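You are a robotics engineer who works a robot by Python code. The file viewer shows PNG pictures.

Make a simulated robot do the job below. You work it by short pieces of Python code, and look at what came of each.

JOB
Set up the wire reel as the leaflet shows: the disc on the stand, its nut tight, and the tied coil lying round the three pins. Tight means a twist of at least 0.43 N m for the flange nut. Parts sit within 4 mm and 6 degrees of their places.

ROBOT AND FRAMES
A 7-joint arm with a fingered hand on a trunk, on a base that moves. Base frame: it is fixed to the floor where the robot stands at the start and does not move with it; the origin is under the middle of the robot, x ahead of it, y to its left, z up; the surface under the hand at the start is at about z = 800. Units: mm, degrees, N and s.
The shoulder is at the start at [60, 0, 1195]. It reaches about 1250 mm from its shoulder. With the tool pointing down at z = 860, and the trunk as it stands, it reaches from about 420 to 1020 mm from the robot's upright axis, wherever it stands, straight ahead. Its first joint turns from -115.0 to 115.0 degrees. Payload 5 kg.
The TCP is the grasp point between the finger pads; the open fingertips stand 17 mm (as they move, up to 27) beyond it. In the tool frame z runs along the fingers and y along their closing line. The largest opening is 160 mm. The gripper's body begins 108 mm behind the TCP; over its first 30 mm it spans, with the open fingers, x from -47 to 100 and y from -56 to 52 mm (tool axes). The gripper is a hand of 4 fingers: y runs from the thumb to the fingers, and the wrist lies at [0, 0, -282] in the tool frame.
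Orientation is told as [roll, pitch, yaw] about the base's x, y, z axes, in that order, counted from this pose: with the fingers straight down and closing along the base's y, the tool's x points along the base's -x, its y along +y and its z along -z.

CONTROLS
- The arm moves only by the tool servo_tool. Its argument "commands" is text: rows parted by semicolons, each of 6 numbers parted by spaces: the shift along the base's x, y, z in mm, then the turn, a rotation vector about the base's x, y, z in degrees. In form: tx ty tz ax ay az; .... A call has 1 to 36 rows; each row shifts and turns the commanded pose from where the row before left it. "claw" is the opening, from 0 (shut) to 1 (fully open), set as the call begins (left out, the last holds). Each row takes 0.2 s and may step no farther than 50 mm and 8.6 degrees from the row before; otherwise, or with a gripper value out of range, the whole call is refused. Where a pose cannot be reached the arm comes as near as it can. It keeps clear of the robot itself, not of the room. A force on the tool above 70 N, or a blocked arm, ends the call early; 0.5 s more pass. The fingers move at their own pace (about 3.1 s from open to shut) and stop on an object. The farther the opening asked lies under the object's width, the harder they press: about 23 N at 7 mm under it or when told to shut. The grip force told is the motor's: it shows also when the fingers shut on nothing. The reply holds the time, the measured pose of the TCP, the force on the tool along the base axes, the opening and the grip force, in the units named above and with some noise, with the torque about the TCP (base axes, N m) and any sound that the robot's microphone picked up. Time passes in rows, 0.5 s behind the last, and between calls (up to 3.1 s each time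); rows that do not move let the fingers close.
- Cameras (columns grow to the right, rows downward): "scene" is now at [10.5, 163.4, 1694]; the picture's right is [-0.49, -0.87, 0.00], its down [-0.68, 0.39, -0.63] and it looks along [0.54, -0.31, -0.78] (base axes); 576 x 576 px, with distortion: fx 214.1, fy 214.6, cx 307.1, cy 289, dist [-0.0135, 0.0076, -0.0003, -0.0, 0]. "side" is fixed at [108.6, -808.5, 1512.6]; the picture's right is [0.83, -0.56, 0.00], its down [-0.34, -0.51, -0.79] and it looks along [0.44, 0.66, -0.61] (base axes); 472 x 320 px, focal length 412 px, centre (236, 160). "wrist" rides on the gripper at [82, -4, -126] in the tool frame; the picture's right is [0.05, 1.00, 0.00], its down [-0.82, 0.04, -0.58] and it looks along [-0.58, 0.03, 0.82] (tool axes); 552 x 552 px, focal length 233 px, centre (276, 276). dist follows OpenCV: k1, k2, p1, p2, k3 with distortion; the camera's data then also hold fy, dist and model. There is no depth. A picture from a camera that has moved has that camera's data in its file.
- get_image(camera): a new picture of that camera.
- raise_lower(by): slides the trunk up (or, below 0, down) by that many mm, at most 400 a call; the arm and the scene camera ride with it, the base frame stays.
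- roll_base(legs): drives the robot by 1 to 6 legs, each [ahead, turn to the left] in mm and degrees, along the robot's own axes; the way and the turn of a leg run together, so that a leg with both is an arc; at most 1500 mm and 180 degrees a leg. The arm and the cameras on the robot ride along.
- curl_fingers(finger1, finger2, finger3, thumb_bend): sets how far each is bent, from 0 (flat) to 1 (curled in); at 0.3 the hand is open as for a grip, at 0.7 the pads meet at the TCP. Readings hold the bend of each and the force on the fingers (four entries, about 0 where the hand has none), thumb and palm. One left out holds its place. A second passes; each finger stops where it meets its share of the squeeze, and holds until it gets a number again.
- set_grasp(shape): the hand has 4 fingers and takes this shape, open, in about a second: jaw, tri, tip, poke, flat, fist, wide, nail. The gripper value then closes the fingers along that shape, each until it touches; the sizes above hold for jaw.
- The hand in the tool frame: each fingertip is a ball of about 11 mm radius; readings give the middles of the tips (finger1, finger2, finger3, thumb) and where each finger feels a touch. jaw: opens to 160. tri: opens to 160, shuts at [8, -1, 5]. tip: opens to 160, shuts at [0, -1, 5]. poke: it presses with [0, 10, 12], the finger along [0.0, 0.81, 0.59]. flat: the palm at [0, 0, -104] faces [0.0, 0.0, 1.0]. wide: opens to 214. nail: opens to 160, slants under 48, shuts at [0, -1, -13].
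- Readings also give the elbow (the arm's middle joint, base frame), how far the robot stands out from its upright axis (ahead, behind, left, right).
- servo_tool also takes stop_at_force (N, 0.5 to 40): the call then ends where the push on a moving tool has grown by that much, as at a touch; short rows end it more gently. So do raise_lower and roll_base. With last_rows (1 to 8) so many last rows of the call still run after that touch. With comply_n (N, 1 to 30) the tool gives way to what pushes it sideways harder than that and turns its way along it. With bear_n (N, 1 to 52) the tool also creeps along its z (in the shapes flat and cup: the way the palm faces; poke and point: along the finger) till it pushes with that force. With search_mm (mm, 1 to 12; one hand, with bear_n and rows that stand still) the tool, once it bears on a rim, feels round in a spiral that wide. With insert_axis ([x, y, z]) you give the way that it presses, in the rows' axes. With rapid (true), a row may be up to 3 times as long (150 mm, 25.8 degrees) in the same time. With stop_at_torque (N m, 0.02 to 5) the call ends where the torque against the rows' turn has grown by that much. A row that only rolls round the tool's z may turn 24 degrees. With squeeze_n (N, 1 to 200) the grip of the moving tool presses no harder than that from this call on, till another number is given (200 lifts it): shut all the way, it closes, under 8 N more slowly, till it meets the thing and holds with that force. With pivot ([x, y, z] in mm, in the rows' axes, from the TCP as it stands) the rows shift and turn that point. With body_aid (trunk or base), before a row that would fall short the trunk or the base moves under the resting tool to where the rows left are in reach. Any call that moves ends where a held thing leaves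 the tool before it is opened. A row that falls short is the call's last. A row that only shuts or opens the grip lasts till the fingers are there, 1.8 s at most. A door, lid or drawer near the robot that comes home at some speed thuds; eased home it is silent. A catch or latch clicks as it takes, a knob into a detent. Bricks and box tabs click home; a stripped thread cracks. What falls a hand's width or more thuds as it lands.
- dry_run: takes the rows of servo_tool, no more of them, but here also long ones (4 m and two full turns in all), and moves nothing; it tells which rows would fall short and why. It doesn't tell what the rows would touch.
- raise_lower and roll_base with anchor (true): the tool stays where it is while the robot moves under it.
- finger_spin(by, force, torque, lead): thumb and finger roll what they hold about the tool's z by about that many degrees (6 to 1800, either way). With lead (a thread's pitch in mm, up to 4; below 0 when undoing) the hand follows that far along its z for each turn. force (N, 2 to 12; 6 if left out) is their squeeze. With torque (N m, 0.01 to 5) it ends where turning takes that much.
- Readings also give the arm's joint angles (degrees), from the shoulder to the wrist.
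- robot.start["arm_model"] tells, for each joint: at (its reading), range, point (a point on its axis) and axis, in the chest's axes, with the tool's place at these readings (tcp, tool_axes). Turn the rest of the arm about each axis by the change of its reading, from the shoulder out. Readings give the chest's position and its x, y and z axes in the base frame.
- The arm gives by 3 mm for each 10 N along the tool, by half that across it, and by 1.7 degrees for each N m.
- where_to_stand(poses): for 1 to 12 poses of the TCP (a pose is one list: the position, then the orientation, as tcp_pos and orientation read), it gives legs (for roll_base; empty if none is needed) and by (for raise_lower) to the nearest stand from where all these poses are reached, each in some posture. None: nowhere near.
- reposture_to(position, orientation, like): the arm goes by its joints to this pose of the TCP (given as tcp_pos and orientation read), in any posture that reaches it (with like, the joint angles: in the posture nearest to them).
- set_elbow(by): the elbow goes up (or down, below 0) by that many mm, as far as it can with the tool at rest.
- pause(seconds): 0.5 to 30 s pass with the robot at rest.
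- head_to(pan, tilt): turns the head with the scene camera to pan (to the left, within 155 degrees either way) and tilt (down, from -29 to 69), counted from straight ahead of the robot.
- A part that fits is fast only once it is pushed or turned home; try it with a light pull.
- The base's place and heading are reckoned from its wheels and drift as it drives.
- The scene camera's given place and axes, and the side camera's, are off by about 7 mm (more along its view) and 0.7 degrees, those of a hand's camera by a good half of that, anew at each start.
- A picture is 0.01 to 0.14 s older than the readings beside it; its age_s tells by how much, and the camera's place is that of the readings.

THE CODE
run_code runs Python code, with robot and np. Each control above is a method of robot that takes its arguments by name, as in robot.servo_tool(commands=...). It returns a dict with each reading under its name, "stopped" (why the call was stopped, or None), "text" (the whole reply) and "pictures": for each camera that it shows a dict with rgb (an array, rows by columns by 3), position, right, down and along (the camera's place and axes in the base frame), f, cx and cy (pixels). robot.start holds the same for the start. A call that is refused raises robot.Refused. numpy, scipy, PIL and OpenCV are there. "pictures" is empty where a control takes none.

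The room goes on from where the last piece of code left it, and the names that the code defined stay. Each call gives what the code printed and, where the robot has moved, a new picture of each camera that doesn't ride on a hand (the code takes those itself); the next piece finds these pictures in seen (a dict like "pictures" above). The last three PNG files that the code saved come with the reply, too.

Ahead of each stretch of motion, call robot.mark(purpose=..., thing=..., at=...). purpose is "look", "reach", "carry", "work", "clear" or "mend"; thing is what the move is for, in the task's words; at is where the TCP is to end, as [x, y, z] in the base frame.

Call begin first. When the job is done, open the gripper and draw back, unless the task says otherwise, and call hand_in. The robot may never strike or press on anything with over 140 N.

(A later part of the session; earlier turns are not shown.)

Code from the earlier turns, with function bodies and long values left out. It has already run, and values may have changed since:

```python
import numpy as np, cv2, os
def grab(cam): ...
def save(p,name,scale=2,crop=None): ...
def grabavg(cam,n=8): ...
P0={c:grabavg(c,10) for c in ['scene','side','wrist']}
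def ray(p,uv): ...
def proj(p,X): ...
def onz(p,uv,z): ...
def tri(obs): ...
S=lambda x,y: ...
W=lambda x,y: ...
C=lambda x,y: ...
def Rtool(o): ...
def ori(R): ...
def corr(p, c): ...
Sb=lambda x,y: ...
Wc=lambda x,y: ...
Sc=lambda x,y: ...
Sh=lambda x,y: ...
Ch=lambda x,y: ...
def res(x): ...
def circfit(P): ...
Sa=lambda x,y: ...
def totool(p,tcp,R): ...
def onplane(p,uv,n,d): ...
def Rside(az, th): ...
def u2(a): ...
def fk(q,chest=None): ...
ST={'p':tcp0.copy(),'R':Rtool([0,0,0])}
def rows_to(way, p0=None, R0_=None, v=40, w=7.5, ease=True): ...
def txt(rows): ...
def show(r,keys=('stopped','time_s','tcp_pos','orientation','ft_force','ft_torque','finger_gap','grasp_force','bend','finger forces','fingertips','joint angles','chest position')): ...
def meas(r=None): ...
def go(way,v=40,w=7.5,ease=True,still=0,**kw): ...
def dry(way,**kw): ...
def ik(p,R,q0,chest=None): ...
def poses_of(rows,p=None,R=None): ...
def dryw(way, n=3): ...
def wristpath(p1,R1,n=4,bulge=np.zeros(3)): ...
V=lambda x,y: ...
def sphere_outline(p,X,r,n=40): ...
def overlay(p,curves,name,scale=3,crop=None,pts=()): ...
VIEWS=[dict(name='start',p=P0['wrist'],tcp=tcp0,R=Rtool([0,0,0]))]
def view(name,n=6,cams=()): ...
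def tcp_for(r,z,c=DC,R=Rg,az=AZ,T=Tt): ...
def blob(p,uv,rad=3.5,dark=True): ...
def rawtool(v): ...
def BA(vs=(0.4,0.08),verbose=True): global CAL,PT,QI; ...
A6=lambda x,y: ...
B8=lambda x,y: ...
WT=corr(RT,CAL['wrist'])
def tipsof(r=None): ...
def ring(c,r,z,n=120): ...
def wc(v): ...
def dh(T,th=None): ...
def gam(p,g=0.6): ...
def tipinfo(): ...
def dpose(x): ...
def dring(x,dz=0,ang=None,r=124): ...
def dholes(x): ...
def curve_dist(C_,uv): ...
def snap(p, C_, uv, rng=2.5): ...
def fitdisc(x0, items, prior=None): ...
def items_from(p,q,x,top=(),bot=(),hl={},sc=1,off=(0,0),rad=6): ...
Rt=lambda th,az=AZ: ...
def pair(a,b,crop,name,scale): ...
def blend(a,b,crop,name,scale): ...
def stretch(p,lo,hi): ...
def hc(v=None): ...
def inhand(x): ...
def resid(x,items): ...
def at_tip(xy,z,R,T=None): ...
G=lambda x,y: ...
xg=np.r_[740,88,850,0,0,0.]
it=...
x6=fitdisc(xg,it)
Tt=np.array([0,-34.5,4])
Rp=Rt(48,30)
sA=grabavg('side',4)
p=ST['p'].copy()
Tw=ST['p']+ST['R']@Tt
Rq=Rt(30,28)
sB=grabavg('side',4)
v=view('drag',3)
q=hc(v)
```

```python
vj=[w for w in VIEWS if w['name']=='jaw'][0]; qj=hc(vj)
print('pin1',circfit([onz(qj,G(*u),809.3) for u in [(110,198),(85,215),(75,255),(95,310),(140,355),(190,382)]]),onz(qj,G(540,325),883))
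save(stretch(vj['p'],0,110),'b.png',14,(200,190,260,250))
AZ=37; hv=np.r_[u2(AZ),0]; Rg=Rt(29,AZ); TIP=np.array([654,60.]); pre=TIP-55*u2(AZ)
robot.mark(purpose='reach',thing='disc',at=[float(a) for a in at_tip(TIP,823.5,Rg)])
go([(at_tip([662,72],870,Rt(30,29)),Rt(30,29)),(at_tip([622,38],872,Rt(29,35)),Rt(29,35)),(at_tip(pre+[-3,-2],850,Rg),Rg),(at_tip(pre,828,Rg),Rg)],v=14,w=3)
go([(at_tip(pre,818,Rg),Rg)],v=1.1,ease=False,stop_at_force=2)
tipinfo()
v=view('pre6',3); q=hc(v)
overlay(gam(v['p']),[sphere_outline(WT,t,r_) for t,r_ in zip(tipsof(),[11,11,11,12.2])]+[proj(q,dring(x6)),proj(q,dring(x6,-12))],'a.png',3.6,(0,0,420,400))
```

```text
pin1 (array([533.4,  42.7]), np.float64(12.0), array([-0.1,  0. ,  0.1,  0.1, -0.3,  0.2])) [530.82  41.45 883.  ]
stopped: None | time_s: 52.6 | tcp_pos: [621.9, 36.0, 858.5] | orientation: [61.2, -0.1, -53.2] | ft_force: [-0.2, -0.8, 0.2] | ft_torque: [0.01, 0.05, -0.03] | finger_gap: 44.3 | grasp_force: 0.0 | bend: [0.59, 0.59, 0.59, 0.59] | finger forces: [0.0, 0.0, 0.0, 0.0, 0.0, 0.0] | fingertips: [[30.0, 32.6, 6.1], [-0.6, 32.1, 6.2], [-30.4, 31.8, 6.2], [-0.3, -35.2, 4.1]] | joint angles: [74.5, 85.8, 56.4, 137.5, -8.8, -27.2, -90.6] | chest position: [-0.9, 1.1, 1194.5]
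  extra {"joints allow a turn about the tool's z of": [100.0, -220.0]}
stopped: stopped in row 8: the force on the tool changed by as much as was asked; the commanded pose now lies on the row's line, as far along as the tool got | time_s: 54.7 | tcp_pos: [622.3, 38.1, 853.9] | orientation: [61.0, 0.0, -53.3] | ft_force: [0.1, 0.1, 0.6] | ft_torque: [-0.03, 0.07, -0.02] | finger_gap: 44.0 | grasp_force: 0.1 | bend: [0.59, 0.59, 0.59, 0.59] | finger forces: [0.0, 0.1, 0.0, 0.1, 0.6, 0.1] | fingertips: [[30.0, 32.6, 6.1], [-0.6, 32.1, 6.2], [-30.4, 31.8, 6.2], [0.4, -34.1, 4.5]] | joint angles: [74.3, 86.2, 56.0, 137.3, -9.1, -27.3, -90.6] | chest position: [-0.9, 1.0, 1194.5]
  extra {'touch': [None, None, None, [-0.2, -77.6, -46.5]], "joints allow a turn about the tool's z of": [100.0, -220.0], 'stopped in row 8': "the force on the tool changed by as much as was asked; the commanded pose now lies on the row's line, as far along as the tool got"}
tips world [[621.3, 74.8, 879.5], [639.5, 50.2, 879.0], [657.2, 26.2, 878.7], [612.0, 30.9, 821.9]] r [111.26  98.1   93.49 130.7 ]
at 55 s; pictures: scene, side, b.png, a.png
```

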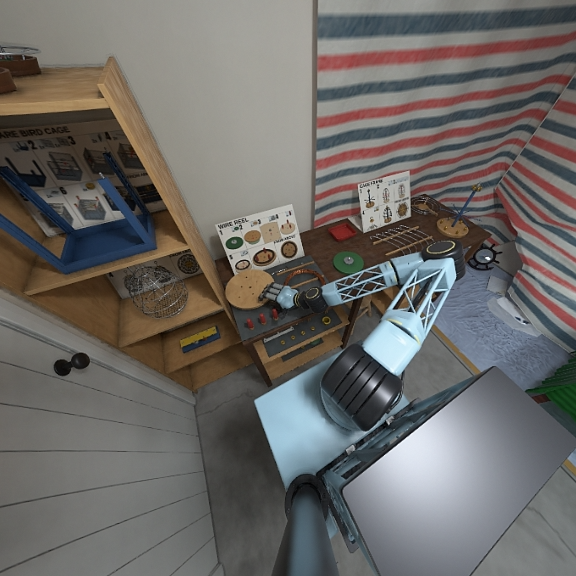

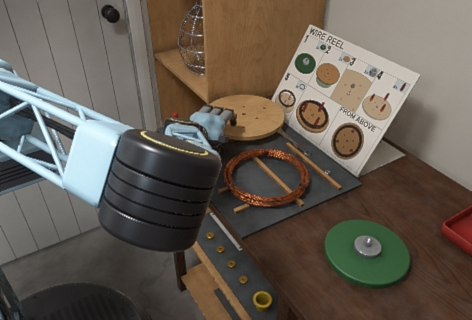

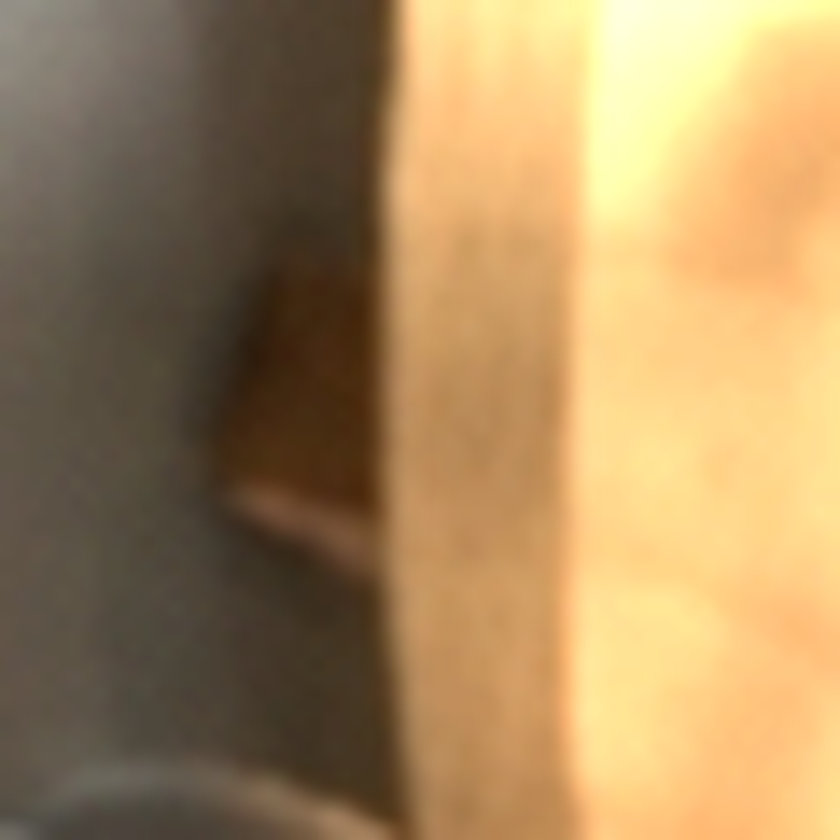

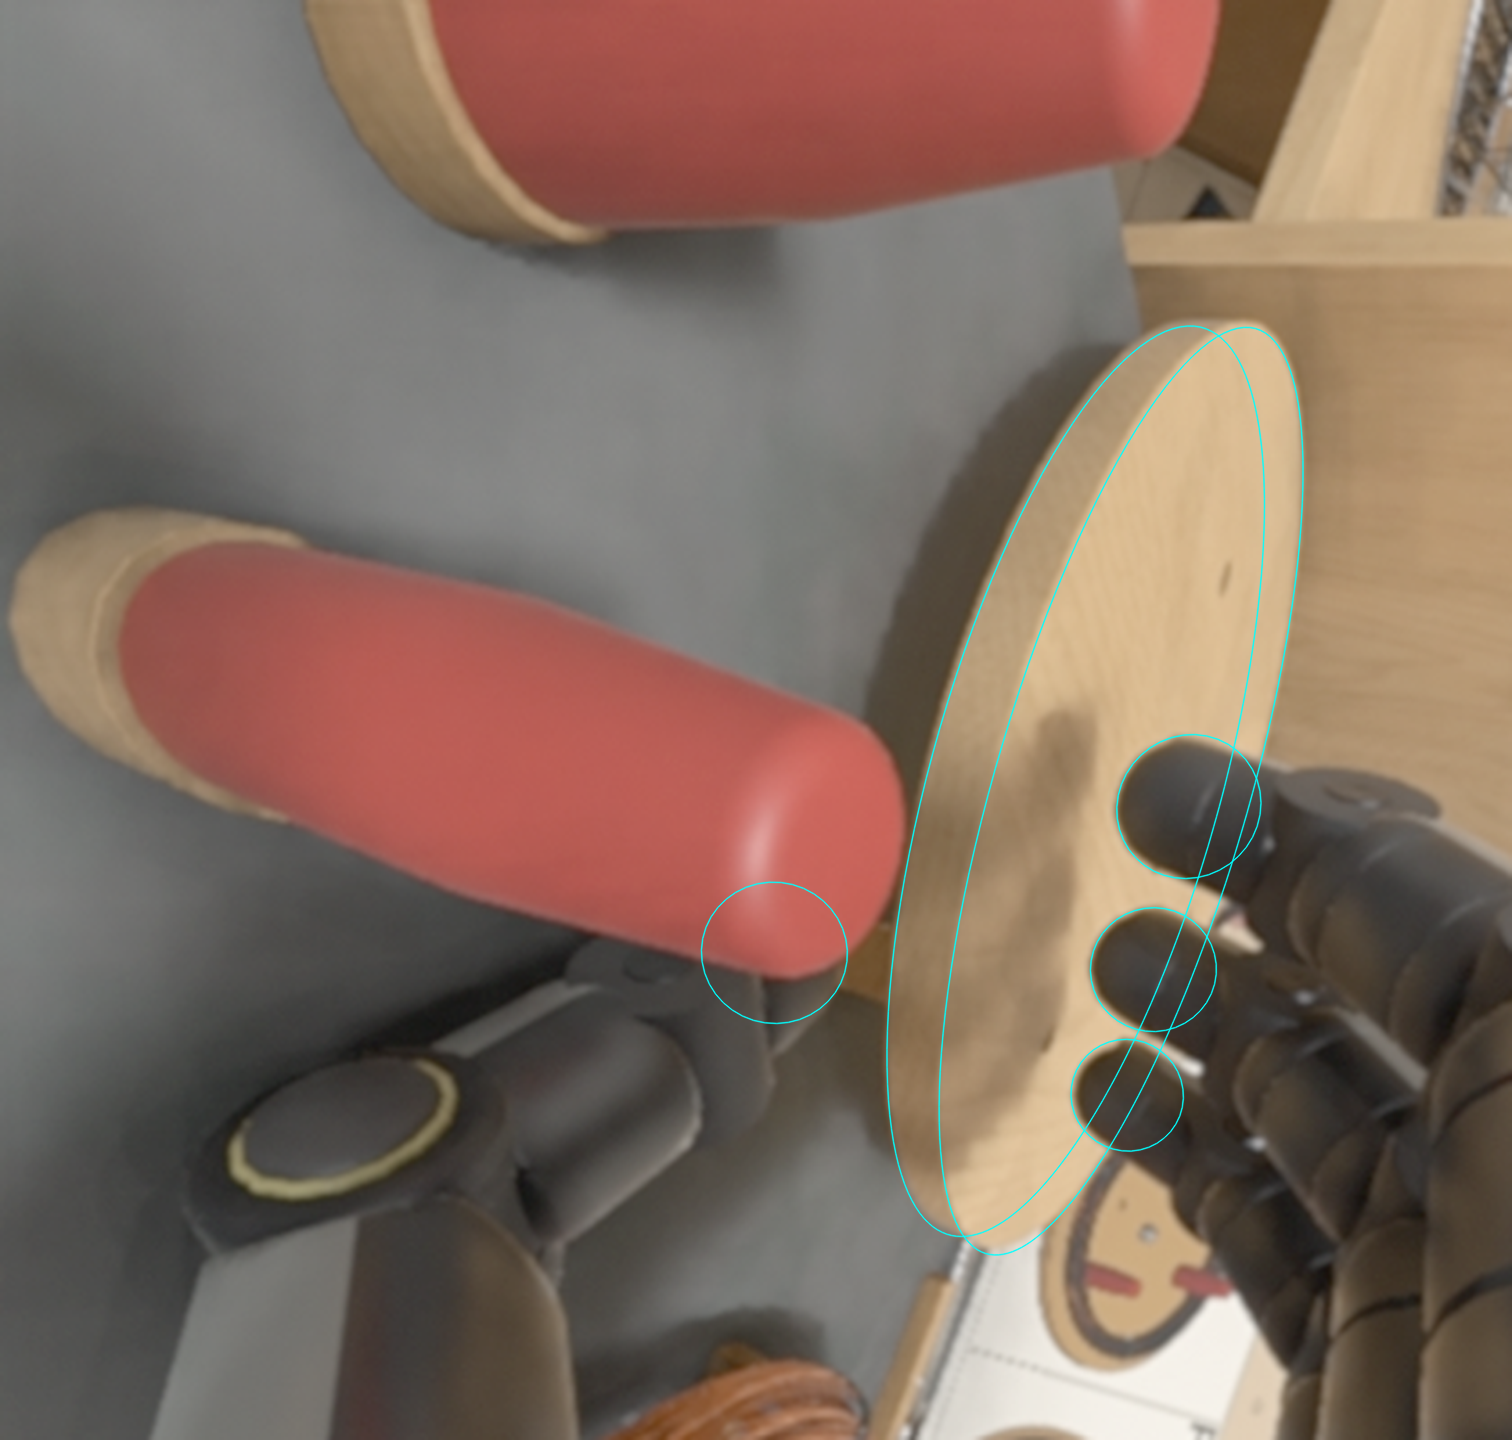

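```python
t,R=meas(); Tw=t+R@tipsof()[3]; print(ST['p'],Tw)
ST['p'],ST['R']=t,Rg
d=np.r_[TIP+[0,0.5]-Tw[:2],0]
go([(t+d*0.06+[0,0,1.1],None),(t+d+[0,0,1.1],None)],v=5,stop_at_force=4)
DC=np.array([738,89.]); tipinfo()
v=view('in8',3); q=hc(v)
overlay(gam(v['p']),[sphere_outline(WT,t,r_) for t,r_ in zip(tipsof(),[11,11,11,12.2])]+[proj(q,dring(x6)),proj(q,dring(x6,-12))],'a.png',3.6,(0,0,420,400))
```

```text
[622.3  38.1 853.9] [611.96  30.89 821.89]
stopped: None | time_s: 57.4 | tcp_pos: [663.1, 66.0, 856.5] | orientation: [61.1, -0.1, -53.3] | ft_force: [-0.4, 0.1, -1.8] | ft_torque: [0.03, -0.01, -0.03] | finger_gap: 44.4 | grasp_force: 0.0 | bend: [0.59, 0.59, 0.59, 0.59] | finger forces: [0.0, 0.0, 0.0, 0.1, 1.1, 0.0] | fingertips: [[30.0, 32.6, 6.1], [-0.6, 32.1, 6.2], [-30.4, 31.8, 6.2], [0.2, -35.2, 3.8]] | joint angles: [67.7, 86.1, 57.7, 133.3, -6.8, -29.0, -88.6] | chest position: [-0.8, 1.1, 1194.5]
  extra {'touch': [None, None, None, [-1.9, -31.8, -19.8]], "joints allow a turn about the tool's z of": [90.0, -230.0]}
tips world [[662.1, 102.7, 882.0], [680.2, 78.1, 881.6], [697.9, 54.1, 881.4], [652.0, 57.9, 823.8]] r [77.17 58.8  53.16 91.4 ]
at 57 s; pictures: scene, side, a.png
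```

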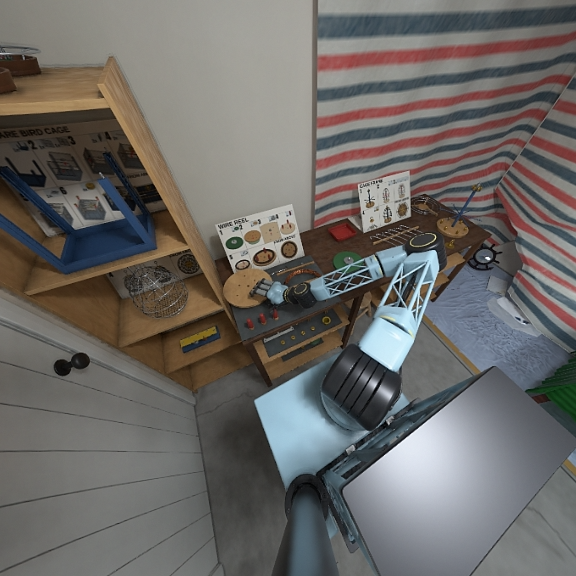

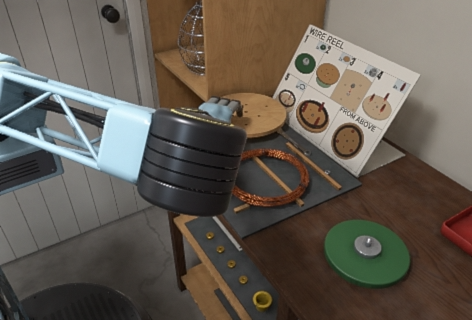

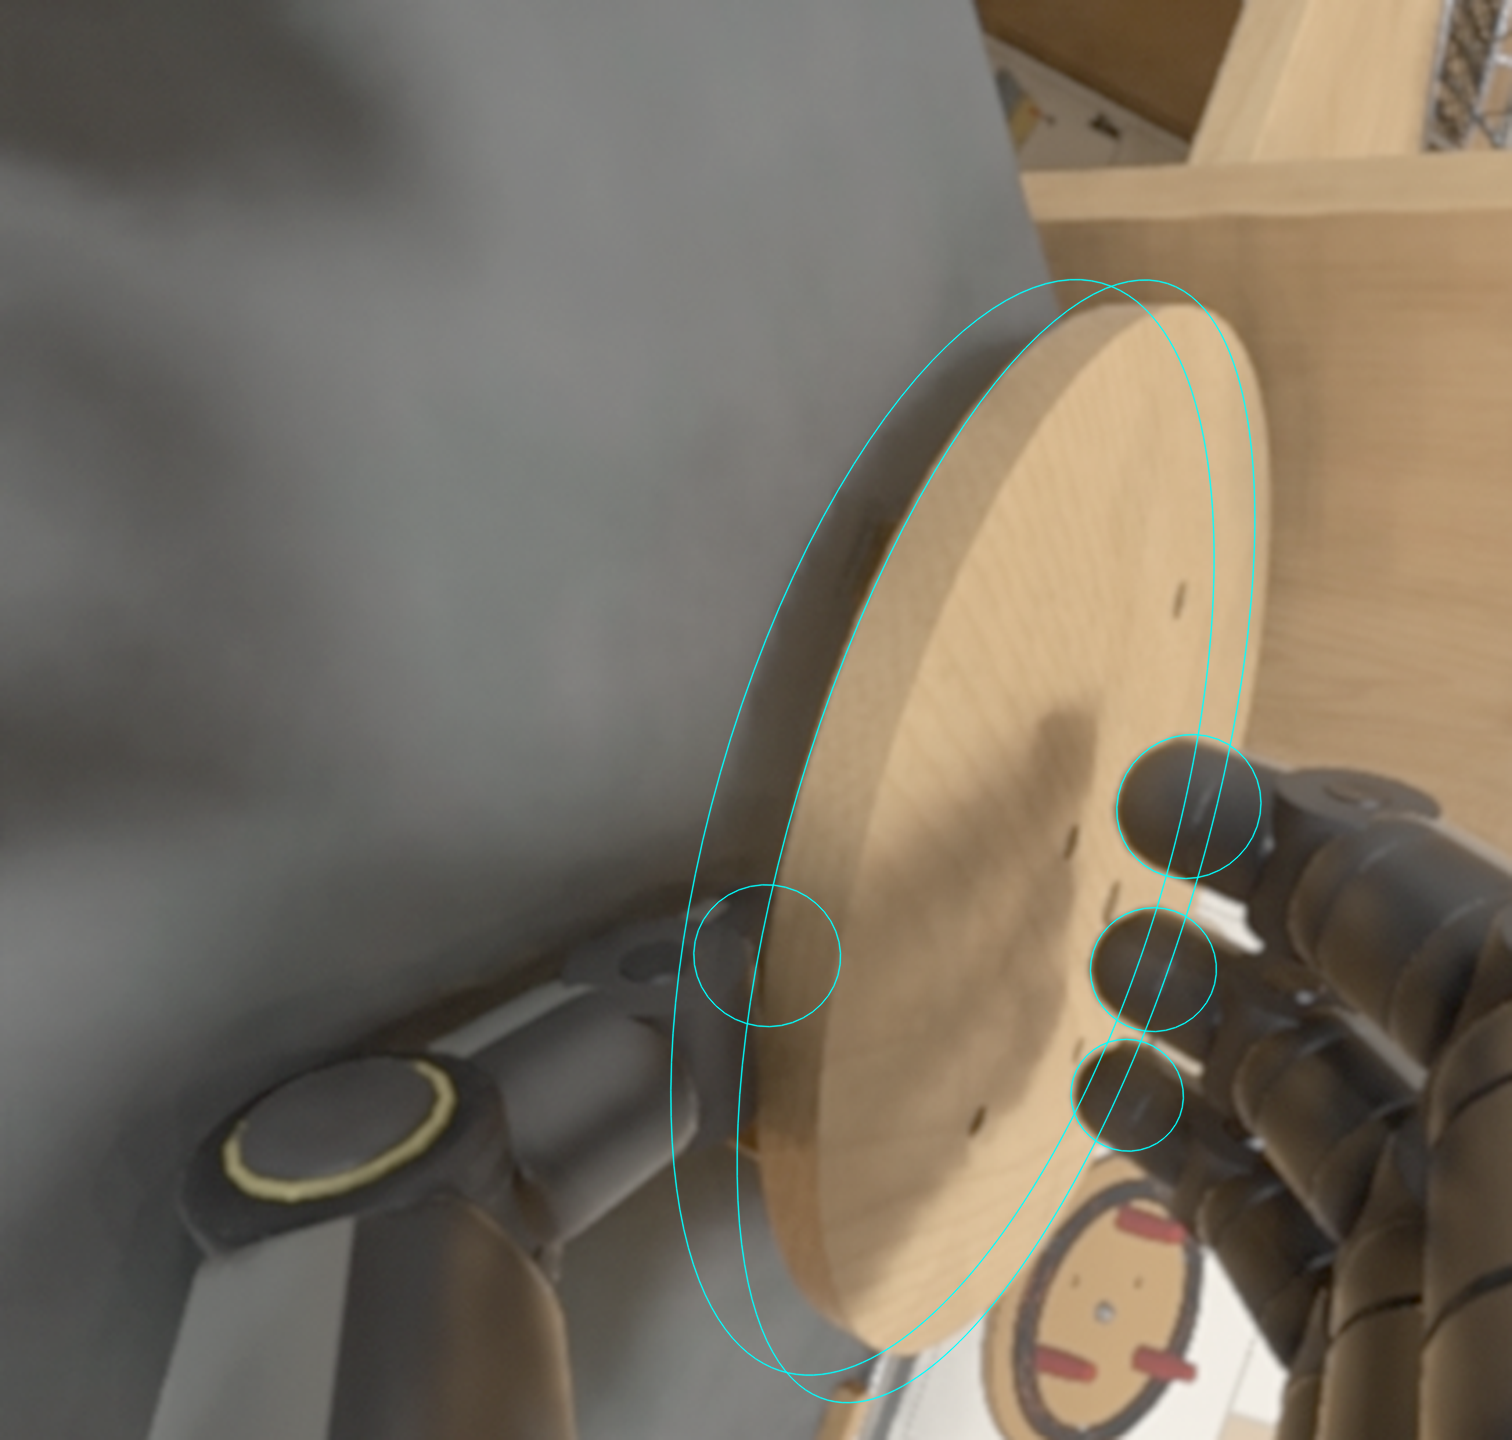

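```python
v=VIEWS[-1]; q=hc(v); xg=np.r_[748,97,850,0,0,0.]
it=items_from(v['p'],q,xg,top=[(1185,303),(1245,360),(1269,480),(1263,640),(1050,410),(950,570),(875,800),(828,1050),(825,1250),(900,1355)],bot=[(1000,380),(900,530),(820,730),(770,950),(762,1170)],hl=dict(o2=(1179,600),i1=(1071,843),o1=(977,1121)),sc=3.6,rad=6.5)
x7=fitdisc(xg,it); print(resid(x7,it)); inhand(x7)
print('post2',onz(q,np.array([872,528])/3.6,809),onz(q,np.array([862,580])/3.6,809))
sc4=grabavg('scene',4); blend(P0['scene'],sc4,(210,225,380,375),'a.png',7)
```

```text
disc [750.05  96.39 850.4   -0.08   0.12  -2.77] rms 0.83 sd [0.26 0.19 0.24 0.1  0.14 0.54]
[('top', 0.2), ('top', 0.1), ('top', -0.1), ('top', 0.1), ('top', -0.1), ('top', 0.2), ('top', -0.2), ('top', 0.1), ('top', -0.1), ('top', 0.1), ('bot', 0.1), ('bot', 0.1), ('bot', -0.0), ('bot', -0.1), ('bot', -0.0), ('o2', [-0.1, -0.8]), ('i1', [0.5, -0.4]), ('o1', [-0.1, 1.3])]
tips in disc frame: r [ 88.28  72.27  67.22 105.22] z [ 31.46  31.03  30.83 -26.81]
droop 0.15 roll -0.01 centre in tool [-27.59  37.09  79.91]
post2 [659.49 138.23 809.  ] [661.61 129.38 809.  ]
at 57 s; pictures: a.png
```

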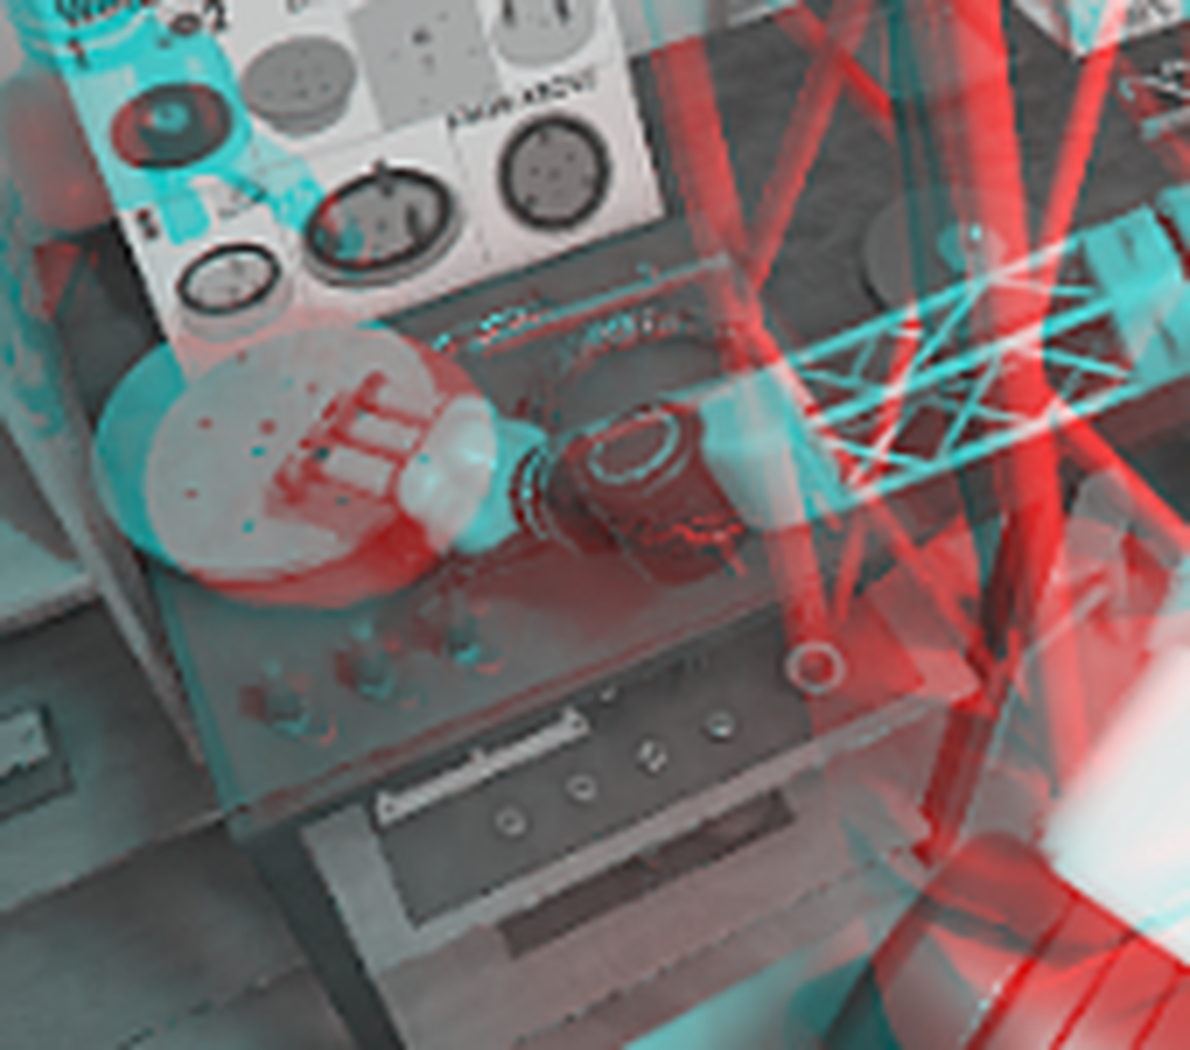

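```python
robot.mark(purpose='mend',thing='disc: draw it back from the leaflet',at=[643,51,856])
t,R=meas(); print(ST['p']-t); p=ST['p'].copy()
go([(p+[0,0,5],None),(p-hv*6+[0,0,6],None),(p-hv*25+[0,0,6],None)],v=5,stop_at_force=6)
tipinfo()
v=view('in9',3); q=hc(v)
overlay(gam(v['p']),[sphere_outline(WT,t,r_) for t,r_ in zip(tipsof(),[11,11,11,12.2])]+[proj(q,dring(x7)),proj(q,dring(x7-np.r_[hv*25,0,0,0]))],'a.png',3.6,(0,0,420,400))
```

```text
[ 1.24  1.71 -1.5 ]
stopped: None | time_s: 59.3 | tcp_pos: [643.1, 50.2, 860.6] | orientation: [61.1, -0.1, -53.3] | ft_force: [-0.1, -1.4, -1.1] | ft_torque: [0.02, 0.03, 0.01] | finger_gap: 45.3 | grasp_force: 0.0 | bend: [0.59, 0.59, 0.59, 0.58] | finger forces: [0.1, 0.1, 0.0, 0.0, 1.0, 0.0] | fingertips: [[30.0, 32.6, 6.1], [-0.6, 32.1, 6.2], [-30.4, 31.8, 6.2], [0.2, -35.2, 3.8]] | joint angles: [71.0, 86.0, 57.0, 135.3, -8.0, -28.1, -89.4] | chest position: [-0.4, 0.4, 1200.1]
  extra {'touch': [None, None, None, [-2.4, -24.2, 5.9]], "joints allow a turn about the tool's z of": [100.0, -230.0]}
tips world [[642.1, 86.9, 886.1], [660.2, 62.3, 885.7], [677.9, 38.3, 885.5], [632.0, 42.1, 827.9]] r [ 95.96  82.24  78.62 115.86]
at 59 s; pictures: scene, side, a.png
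```

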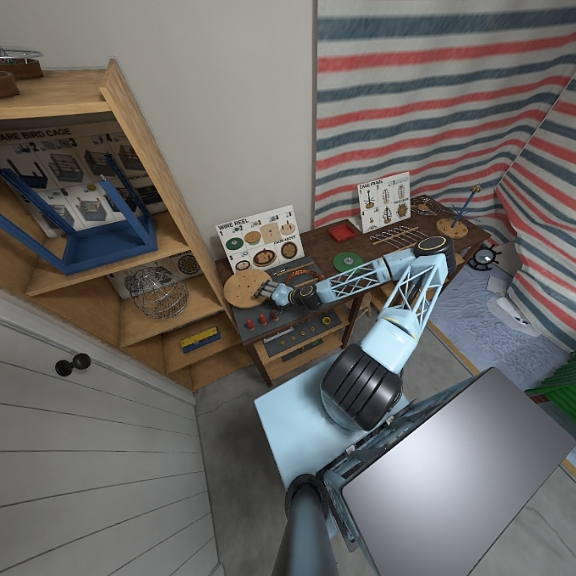

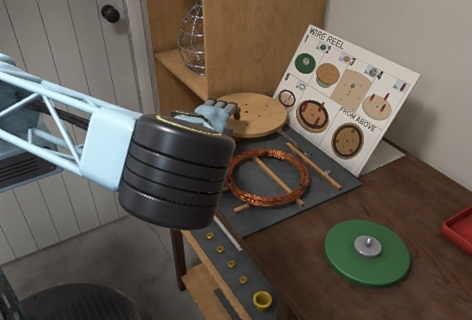

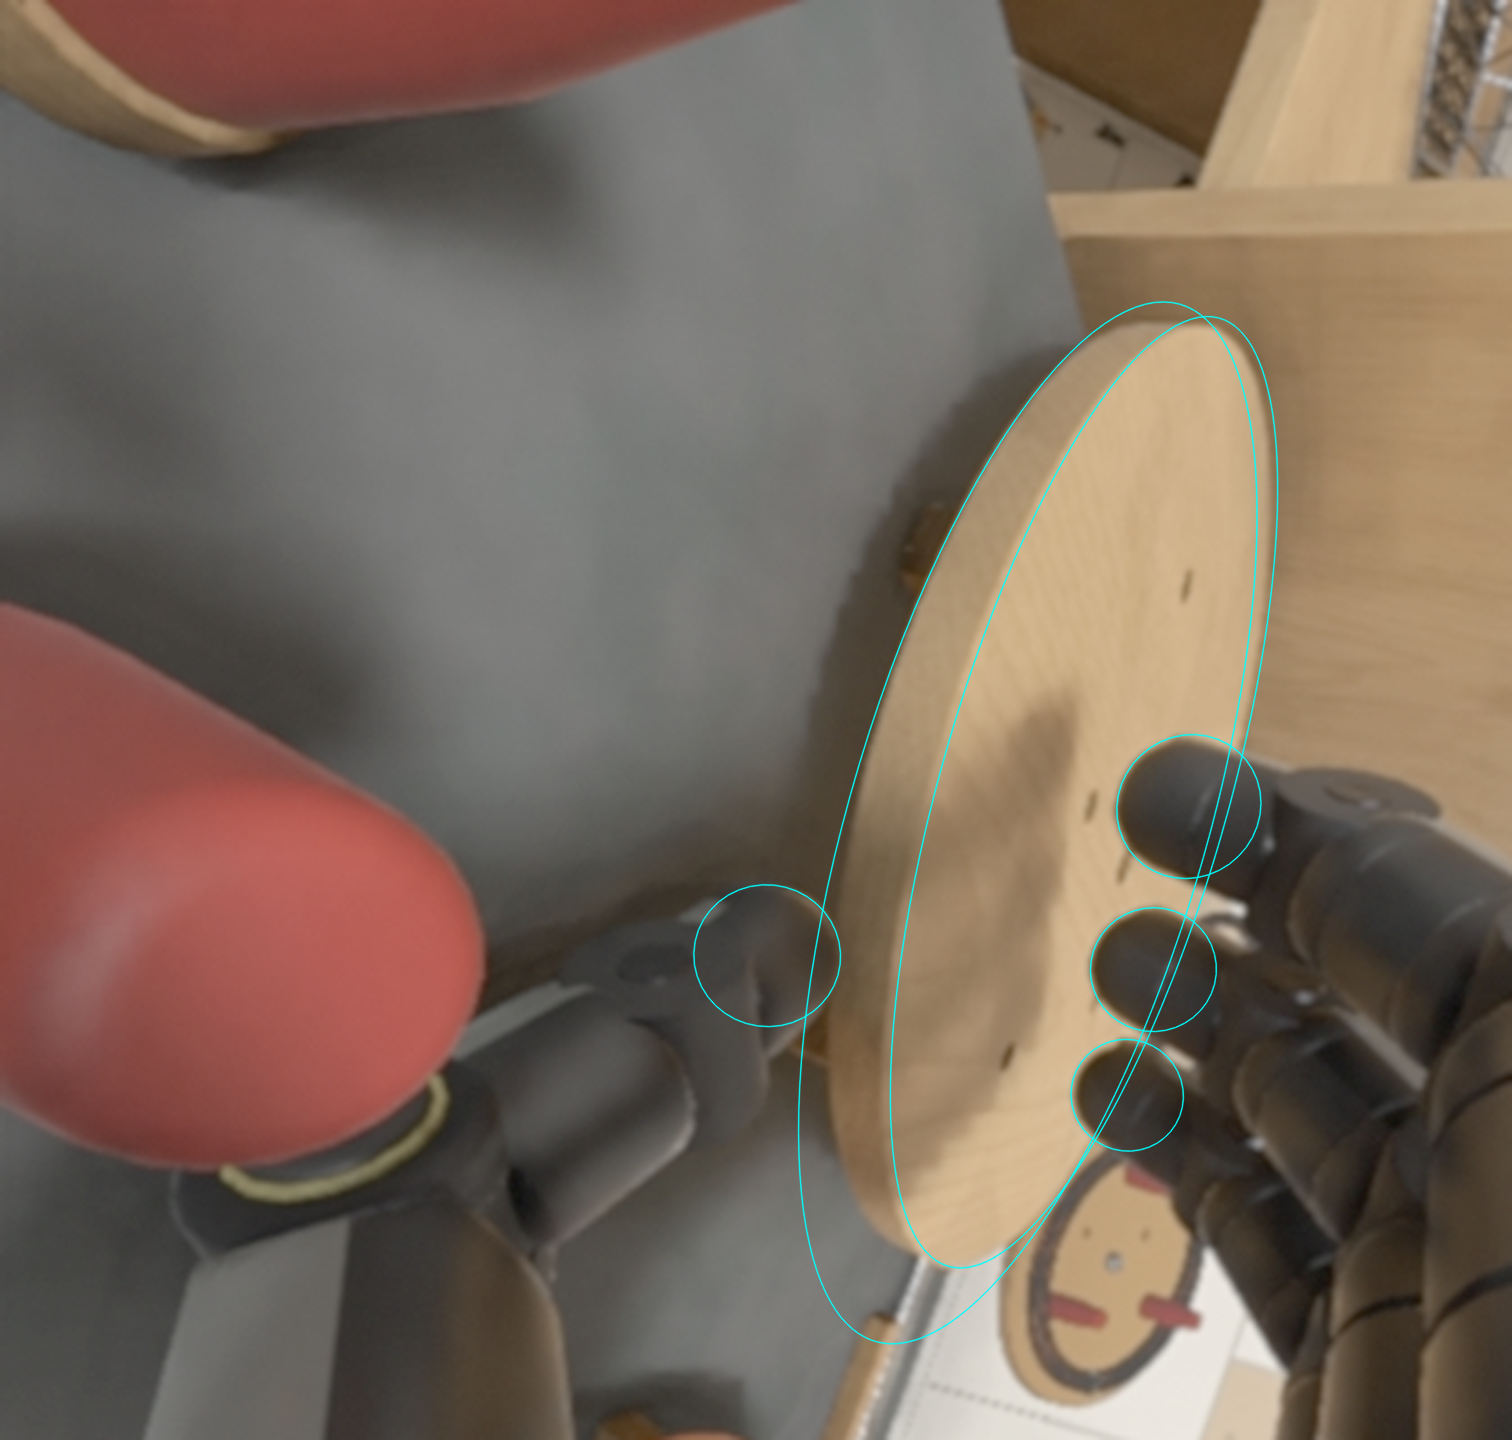

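```python
AZ=38.5; hv=np.r_[u2(AZ),0]; Rg=Rt(29.5,AZ); Tt=np.array([0,-35.2,3.8]); TIP=np.array([665,67.5])
robot.mark(purpose='reach',thing='disc',at=[float(a) for a in at_tip(TIP,821.3,Rg)])
t,R=meas(); off=ST['p']-t; print(off)
go([(at_tip(TIP-41*u2(AZ),821.6,Rg)+off,Rg),(at_tip(TIP-27*u2(AZ),820.8,Rg)+off,Rg)],v=4,w=1.5,stop_at_force=8)
DC=x7[:2].copy(); tipinfo()
```

```text
[1.27 2.46 0.4 ]
stopped: None | time_s: 61.1 | tcp_pos: [655.1, 60.7, 854.3] | orientation: [60.4, -0.4, -51.8] | ft_force: [-0.5, -0.6, -0.3] | ft_torque: [-0.04, 0.05, -0.01] | finger_gap: 44.5 | grasp_force: 0.2 | bend: [0.59, 0.59, 0.59, 0.59] | finger forces: [0.1, 0.0, 0.1, 0.1, 0.8, 0.1] | fingertips: [[30.0, 32.6, 6.1], [-0.6, 32.1, 6.2], [-30.4, 31.8, 6.2], [0.1, -33.9, 3.9]] | joint angles: [68.7, 85.8, 56.8, 133.3, -7.7, -26.9, -89.1] | chest position: [-0.1, 0.5, 1200.1]
  extra {'touch': [None, None, None, [0.2, -77.8, -46.4]], "joints allow a turn about the tool's z of": [100.0, -230.0]}
tips world [[653.3, 97.7, 879.4], [672.1, 73.5, 879.2], [690.4, 50.0, 879.1], [644.7, 52.3, 822.9]] r [ 96.8   81.28  75.59 114.21]
at 61 s; pictures: scene, side
```

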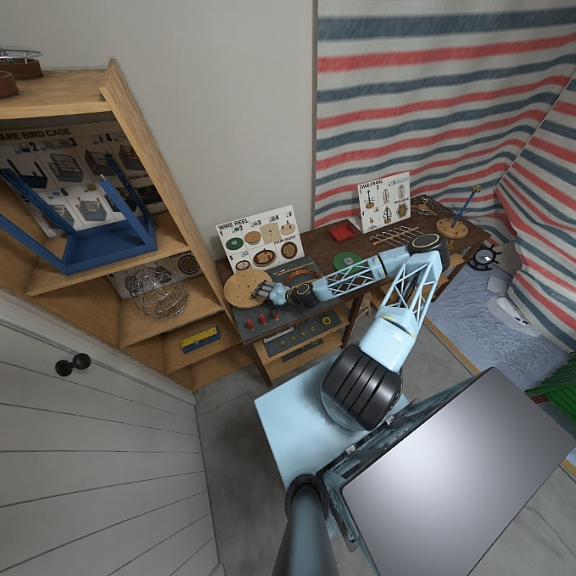

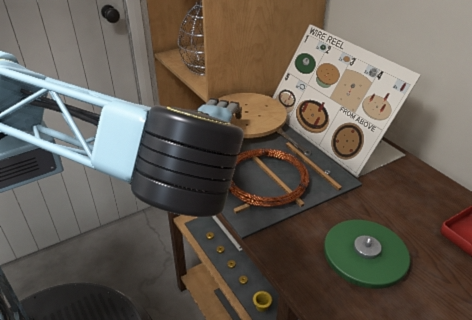

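```python
p=ST['p'].copy(); t,R=meas(); Tw=t+R@tipsof()[3]; d=np.r_[TIP-Tw[:2],0]; print(d)
go([(p+d*0.15+[0,0,-0.7],None),(p+d+[0,0,-1.0],None)],v=4,stop_at_force=8)
tipinfo()
v=view('in10',3); q=hc(v)
overlay(gam(v['p']),[sphere_outline(WT,t,r_) for t,r_ in zip(tipsof(),[11,11,11,12.2])]+[proj(q,dring(x7)),proj(q,dring(x7,-12))],'a.png',3.6,(0,0,420,400))
```

```text
[20.32 15.15  0.  ]
stopped: None | time_s: 63.0 | tcp_pos: [675.5, 74.1, 853.5] | orientation: [60.4, -0.2, -51.9] | ft_force: [-1.2, 0.0, 1.0] | ft_torque: [-0.04, 0.1, -0.04] | finger_gap: 43.1 | grasp_force: 0.0 | bend: [0.59, 0.59, 0.59, 0.6] | finger forces: [0.0, 0.0, 0.0, 0.1, 4.1, 0.0] | fingertips: [[30.0, 32.6, 6.1], [-0.6, 32.1, 6.2], [-30.4, 31.8, 6.2], [0.1, -33.9, 3.9]] | joint angles: [65.5, 85.7, 57.4, 131.3, -6.6, -27.5, -88.1] | chest position: [-0.3, 0.5, 1200.1]
  extra {'touch': [None, None, None, [-7.4, -37.7, -22.9]], "joints allow a turn about the tool's z of": [90.0, -230.0]}
tips world [[673.8, 111.0, 878.7], [692.5, 86.8, 878.4], [710.8, 63.3, 878.2], [665.0, 65.9, 822.1]] r [77.66 58.31 51.36 90.37]
at 63 s; pictures: scene, side, a.png
```

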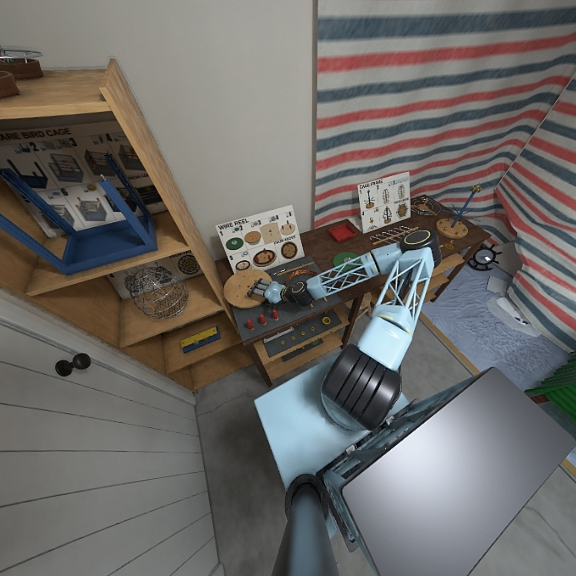

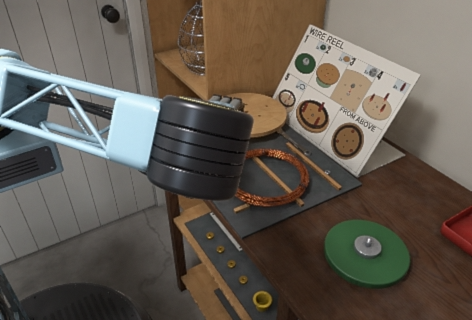

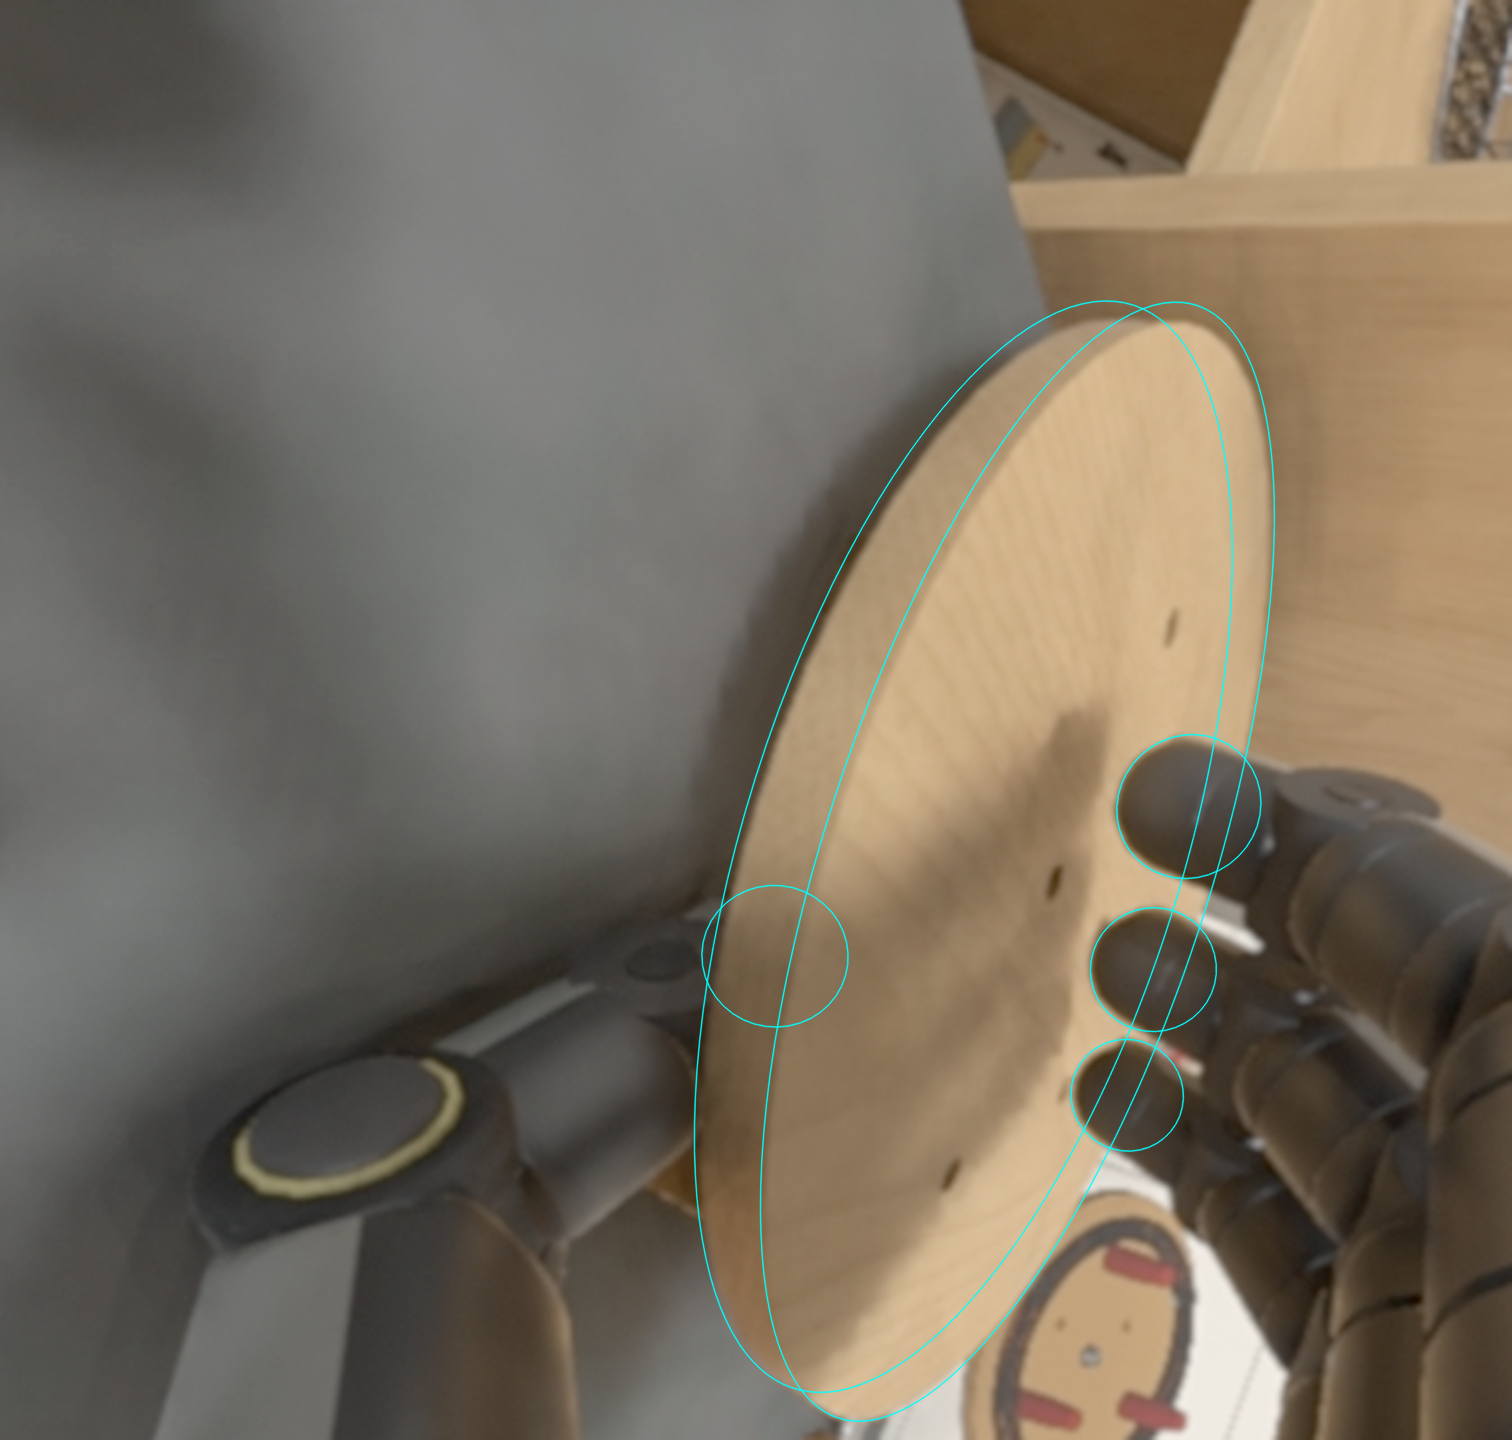

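```python
t,R=meas(); off=ST['p']-t; Tw=t+R@tipsof()[3]; lat=np.r_[u2(AZ+90),0]
T2=np.array([0,-49.5,4.]); R22=Rt(22,AZ); tgt=at_tip((Tw+lat*1.5)[:2],826.5,R22,T2)+off*[1,1,0]
print(t,tgt)
rows,p_,R_=rows_to([(tgt,R22)],v=7,w=2.6,ease=False); print(rows)
go([(tgt,R22)],v=7,w=2.6,ease=False,claw=0.457,still=2)
tipinfo(); print(dh(tipsof(),22))
v=view('shelf',3); q=hc(v)
overlay(gam(v['p']),[sphere_outline(WT,t,r_) for t,r_ in zip(tipsof(),[11,11,11,12.2])]+[proj(q,dring(x7)),proj(q,dring(x7,-12))],'a.png',3.6,(0,0,420,400))
```

```text
[675.5  74.1 853.5] [676.61  79.2  873.89]
[[ 0.04  0.54  5.3   1.17 -1.47 -0.  ]
 [ 0.04  0.54  5.3   1.17 -1.47  0.  ]
 [ 0.04  0.54  5.3   1.17 -1.47  0.  ]
 [ 0.04  0.54  5.3   1.17 -1.47  0.  ]]
stopped: None | time_s: 64.6 | tcp_pos: [676.4, 76.4, 874.1] | orientation: [68.0, -0.2, -51.6] | ft_force: [-1.3, 0.3, -1.5] | ft_torque: [0.07, 0.02, -0.02] | finger_gap: 77.2 | grasp_force: 0.0 | bend: [0.52, 0.52, 0.52, 0.49] | finger forces: [0.1, 0.1, 0.0, 0.0, 1.7, 0.0] | fingertips: [[30.0, 46.5, 6.2], [-0.7, 47.3, 5.8], [-30.1, 46.9, 6.2], [0.4, -53.8, 4.8]] | joint angles: [71.1, 93.2, 60.3, 131.6, -13.0, -25.3, -90.7] | chest position: [0.1, 0.0, 1197.7]
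  extra {'mean force': [-0.62, 0.43, 0.8], 'touch': [None, None, None, [-6.2, -53.3, -24.8]], "joints allow a turn about the tool's z of": [70.0, -230.0]}
tips world [[675.8, 114.4, 914.8], [694.8, 90.3, 915.8], [713.3, 67.4, 915.4], [664.0, 66.8, 822.4]] r [76.38 55.54 46.82 91.03]
[[-40.79  23.17]
 [-41.68  23.1 ]
 [-41.16  23.32]
 [ 51.68 -15.7 ]]
at 65 s; pictures: scene, side, a.png
```

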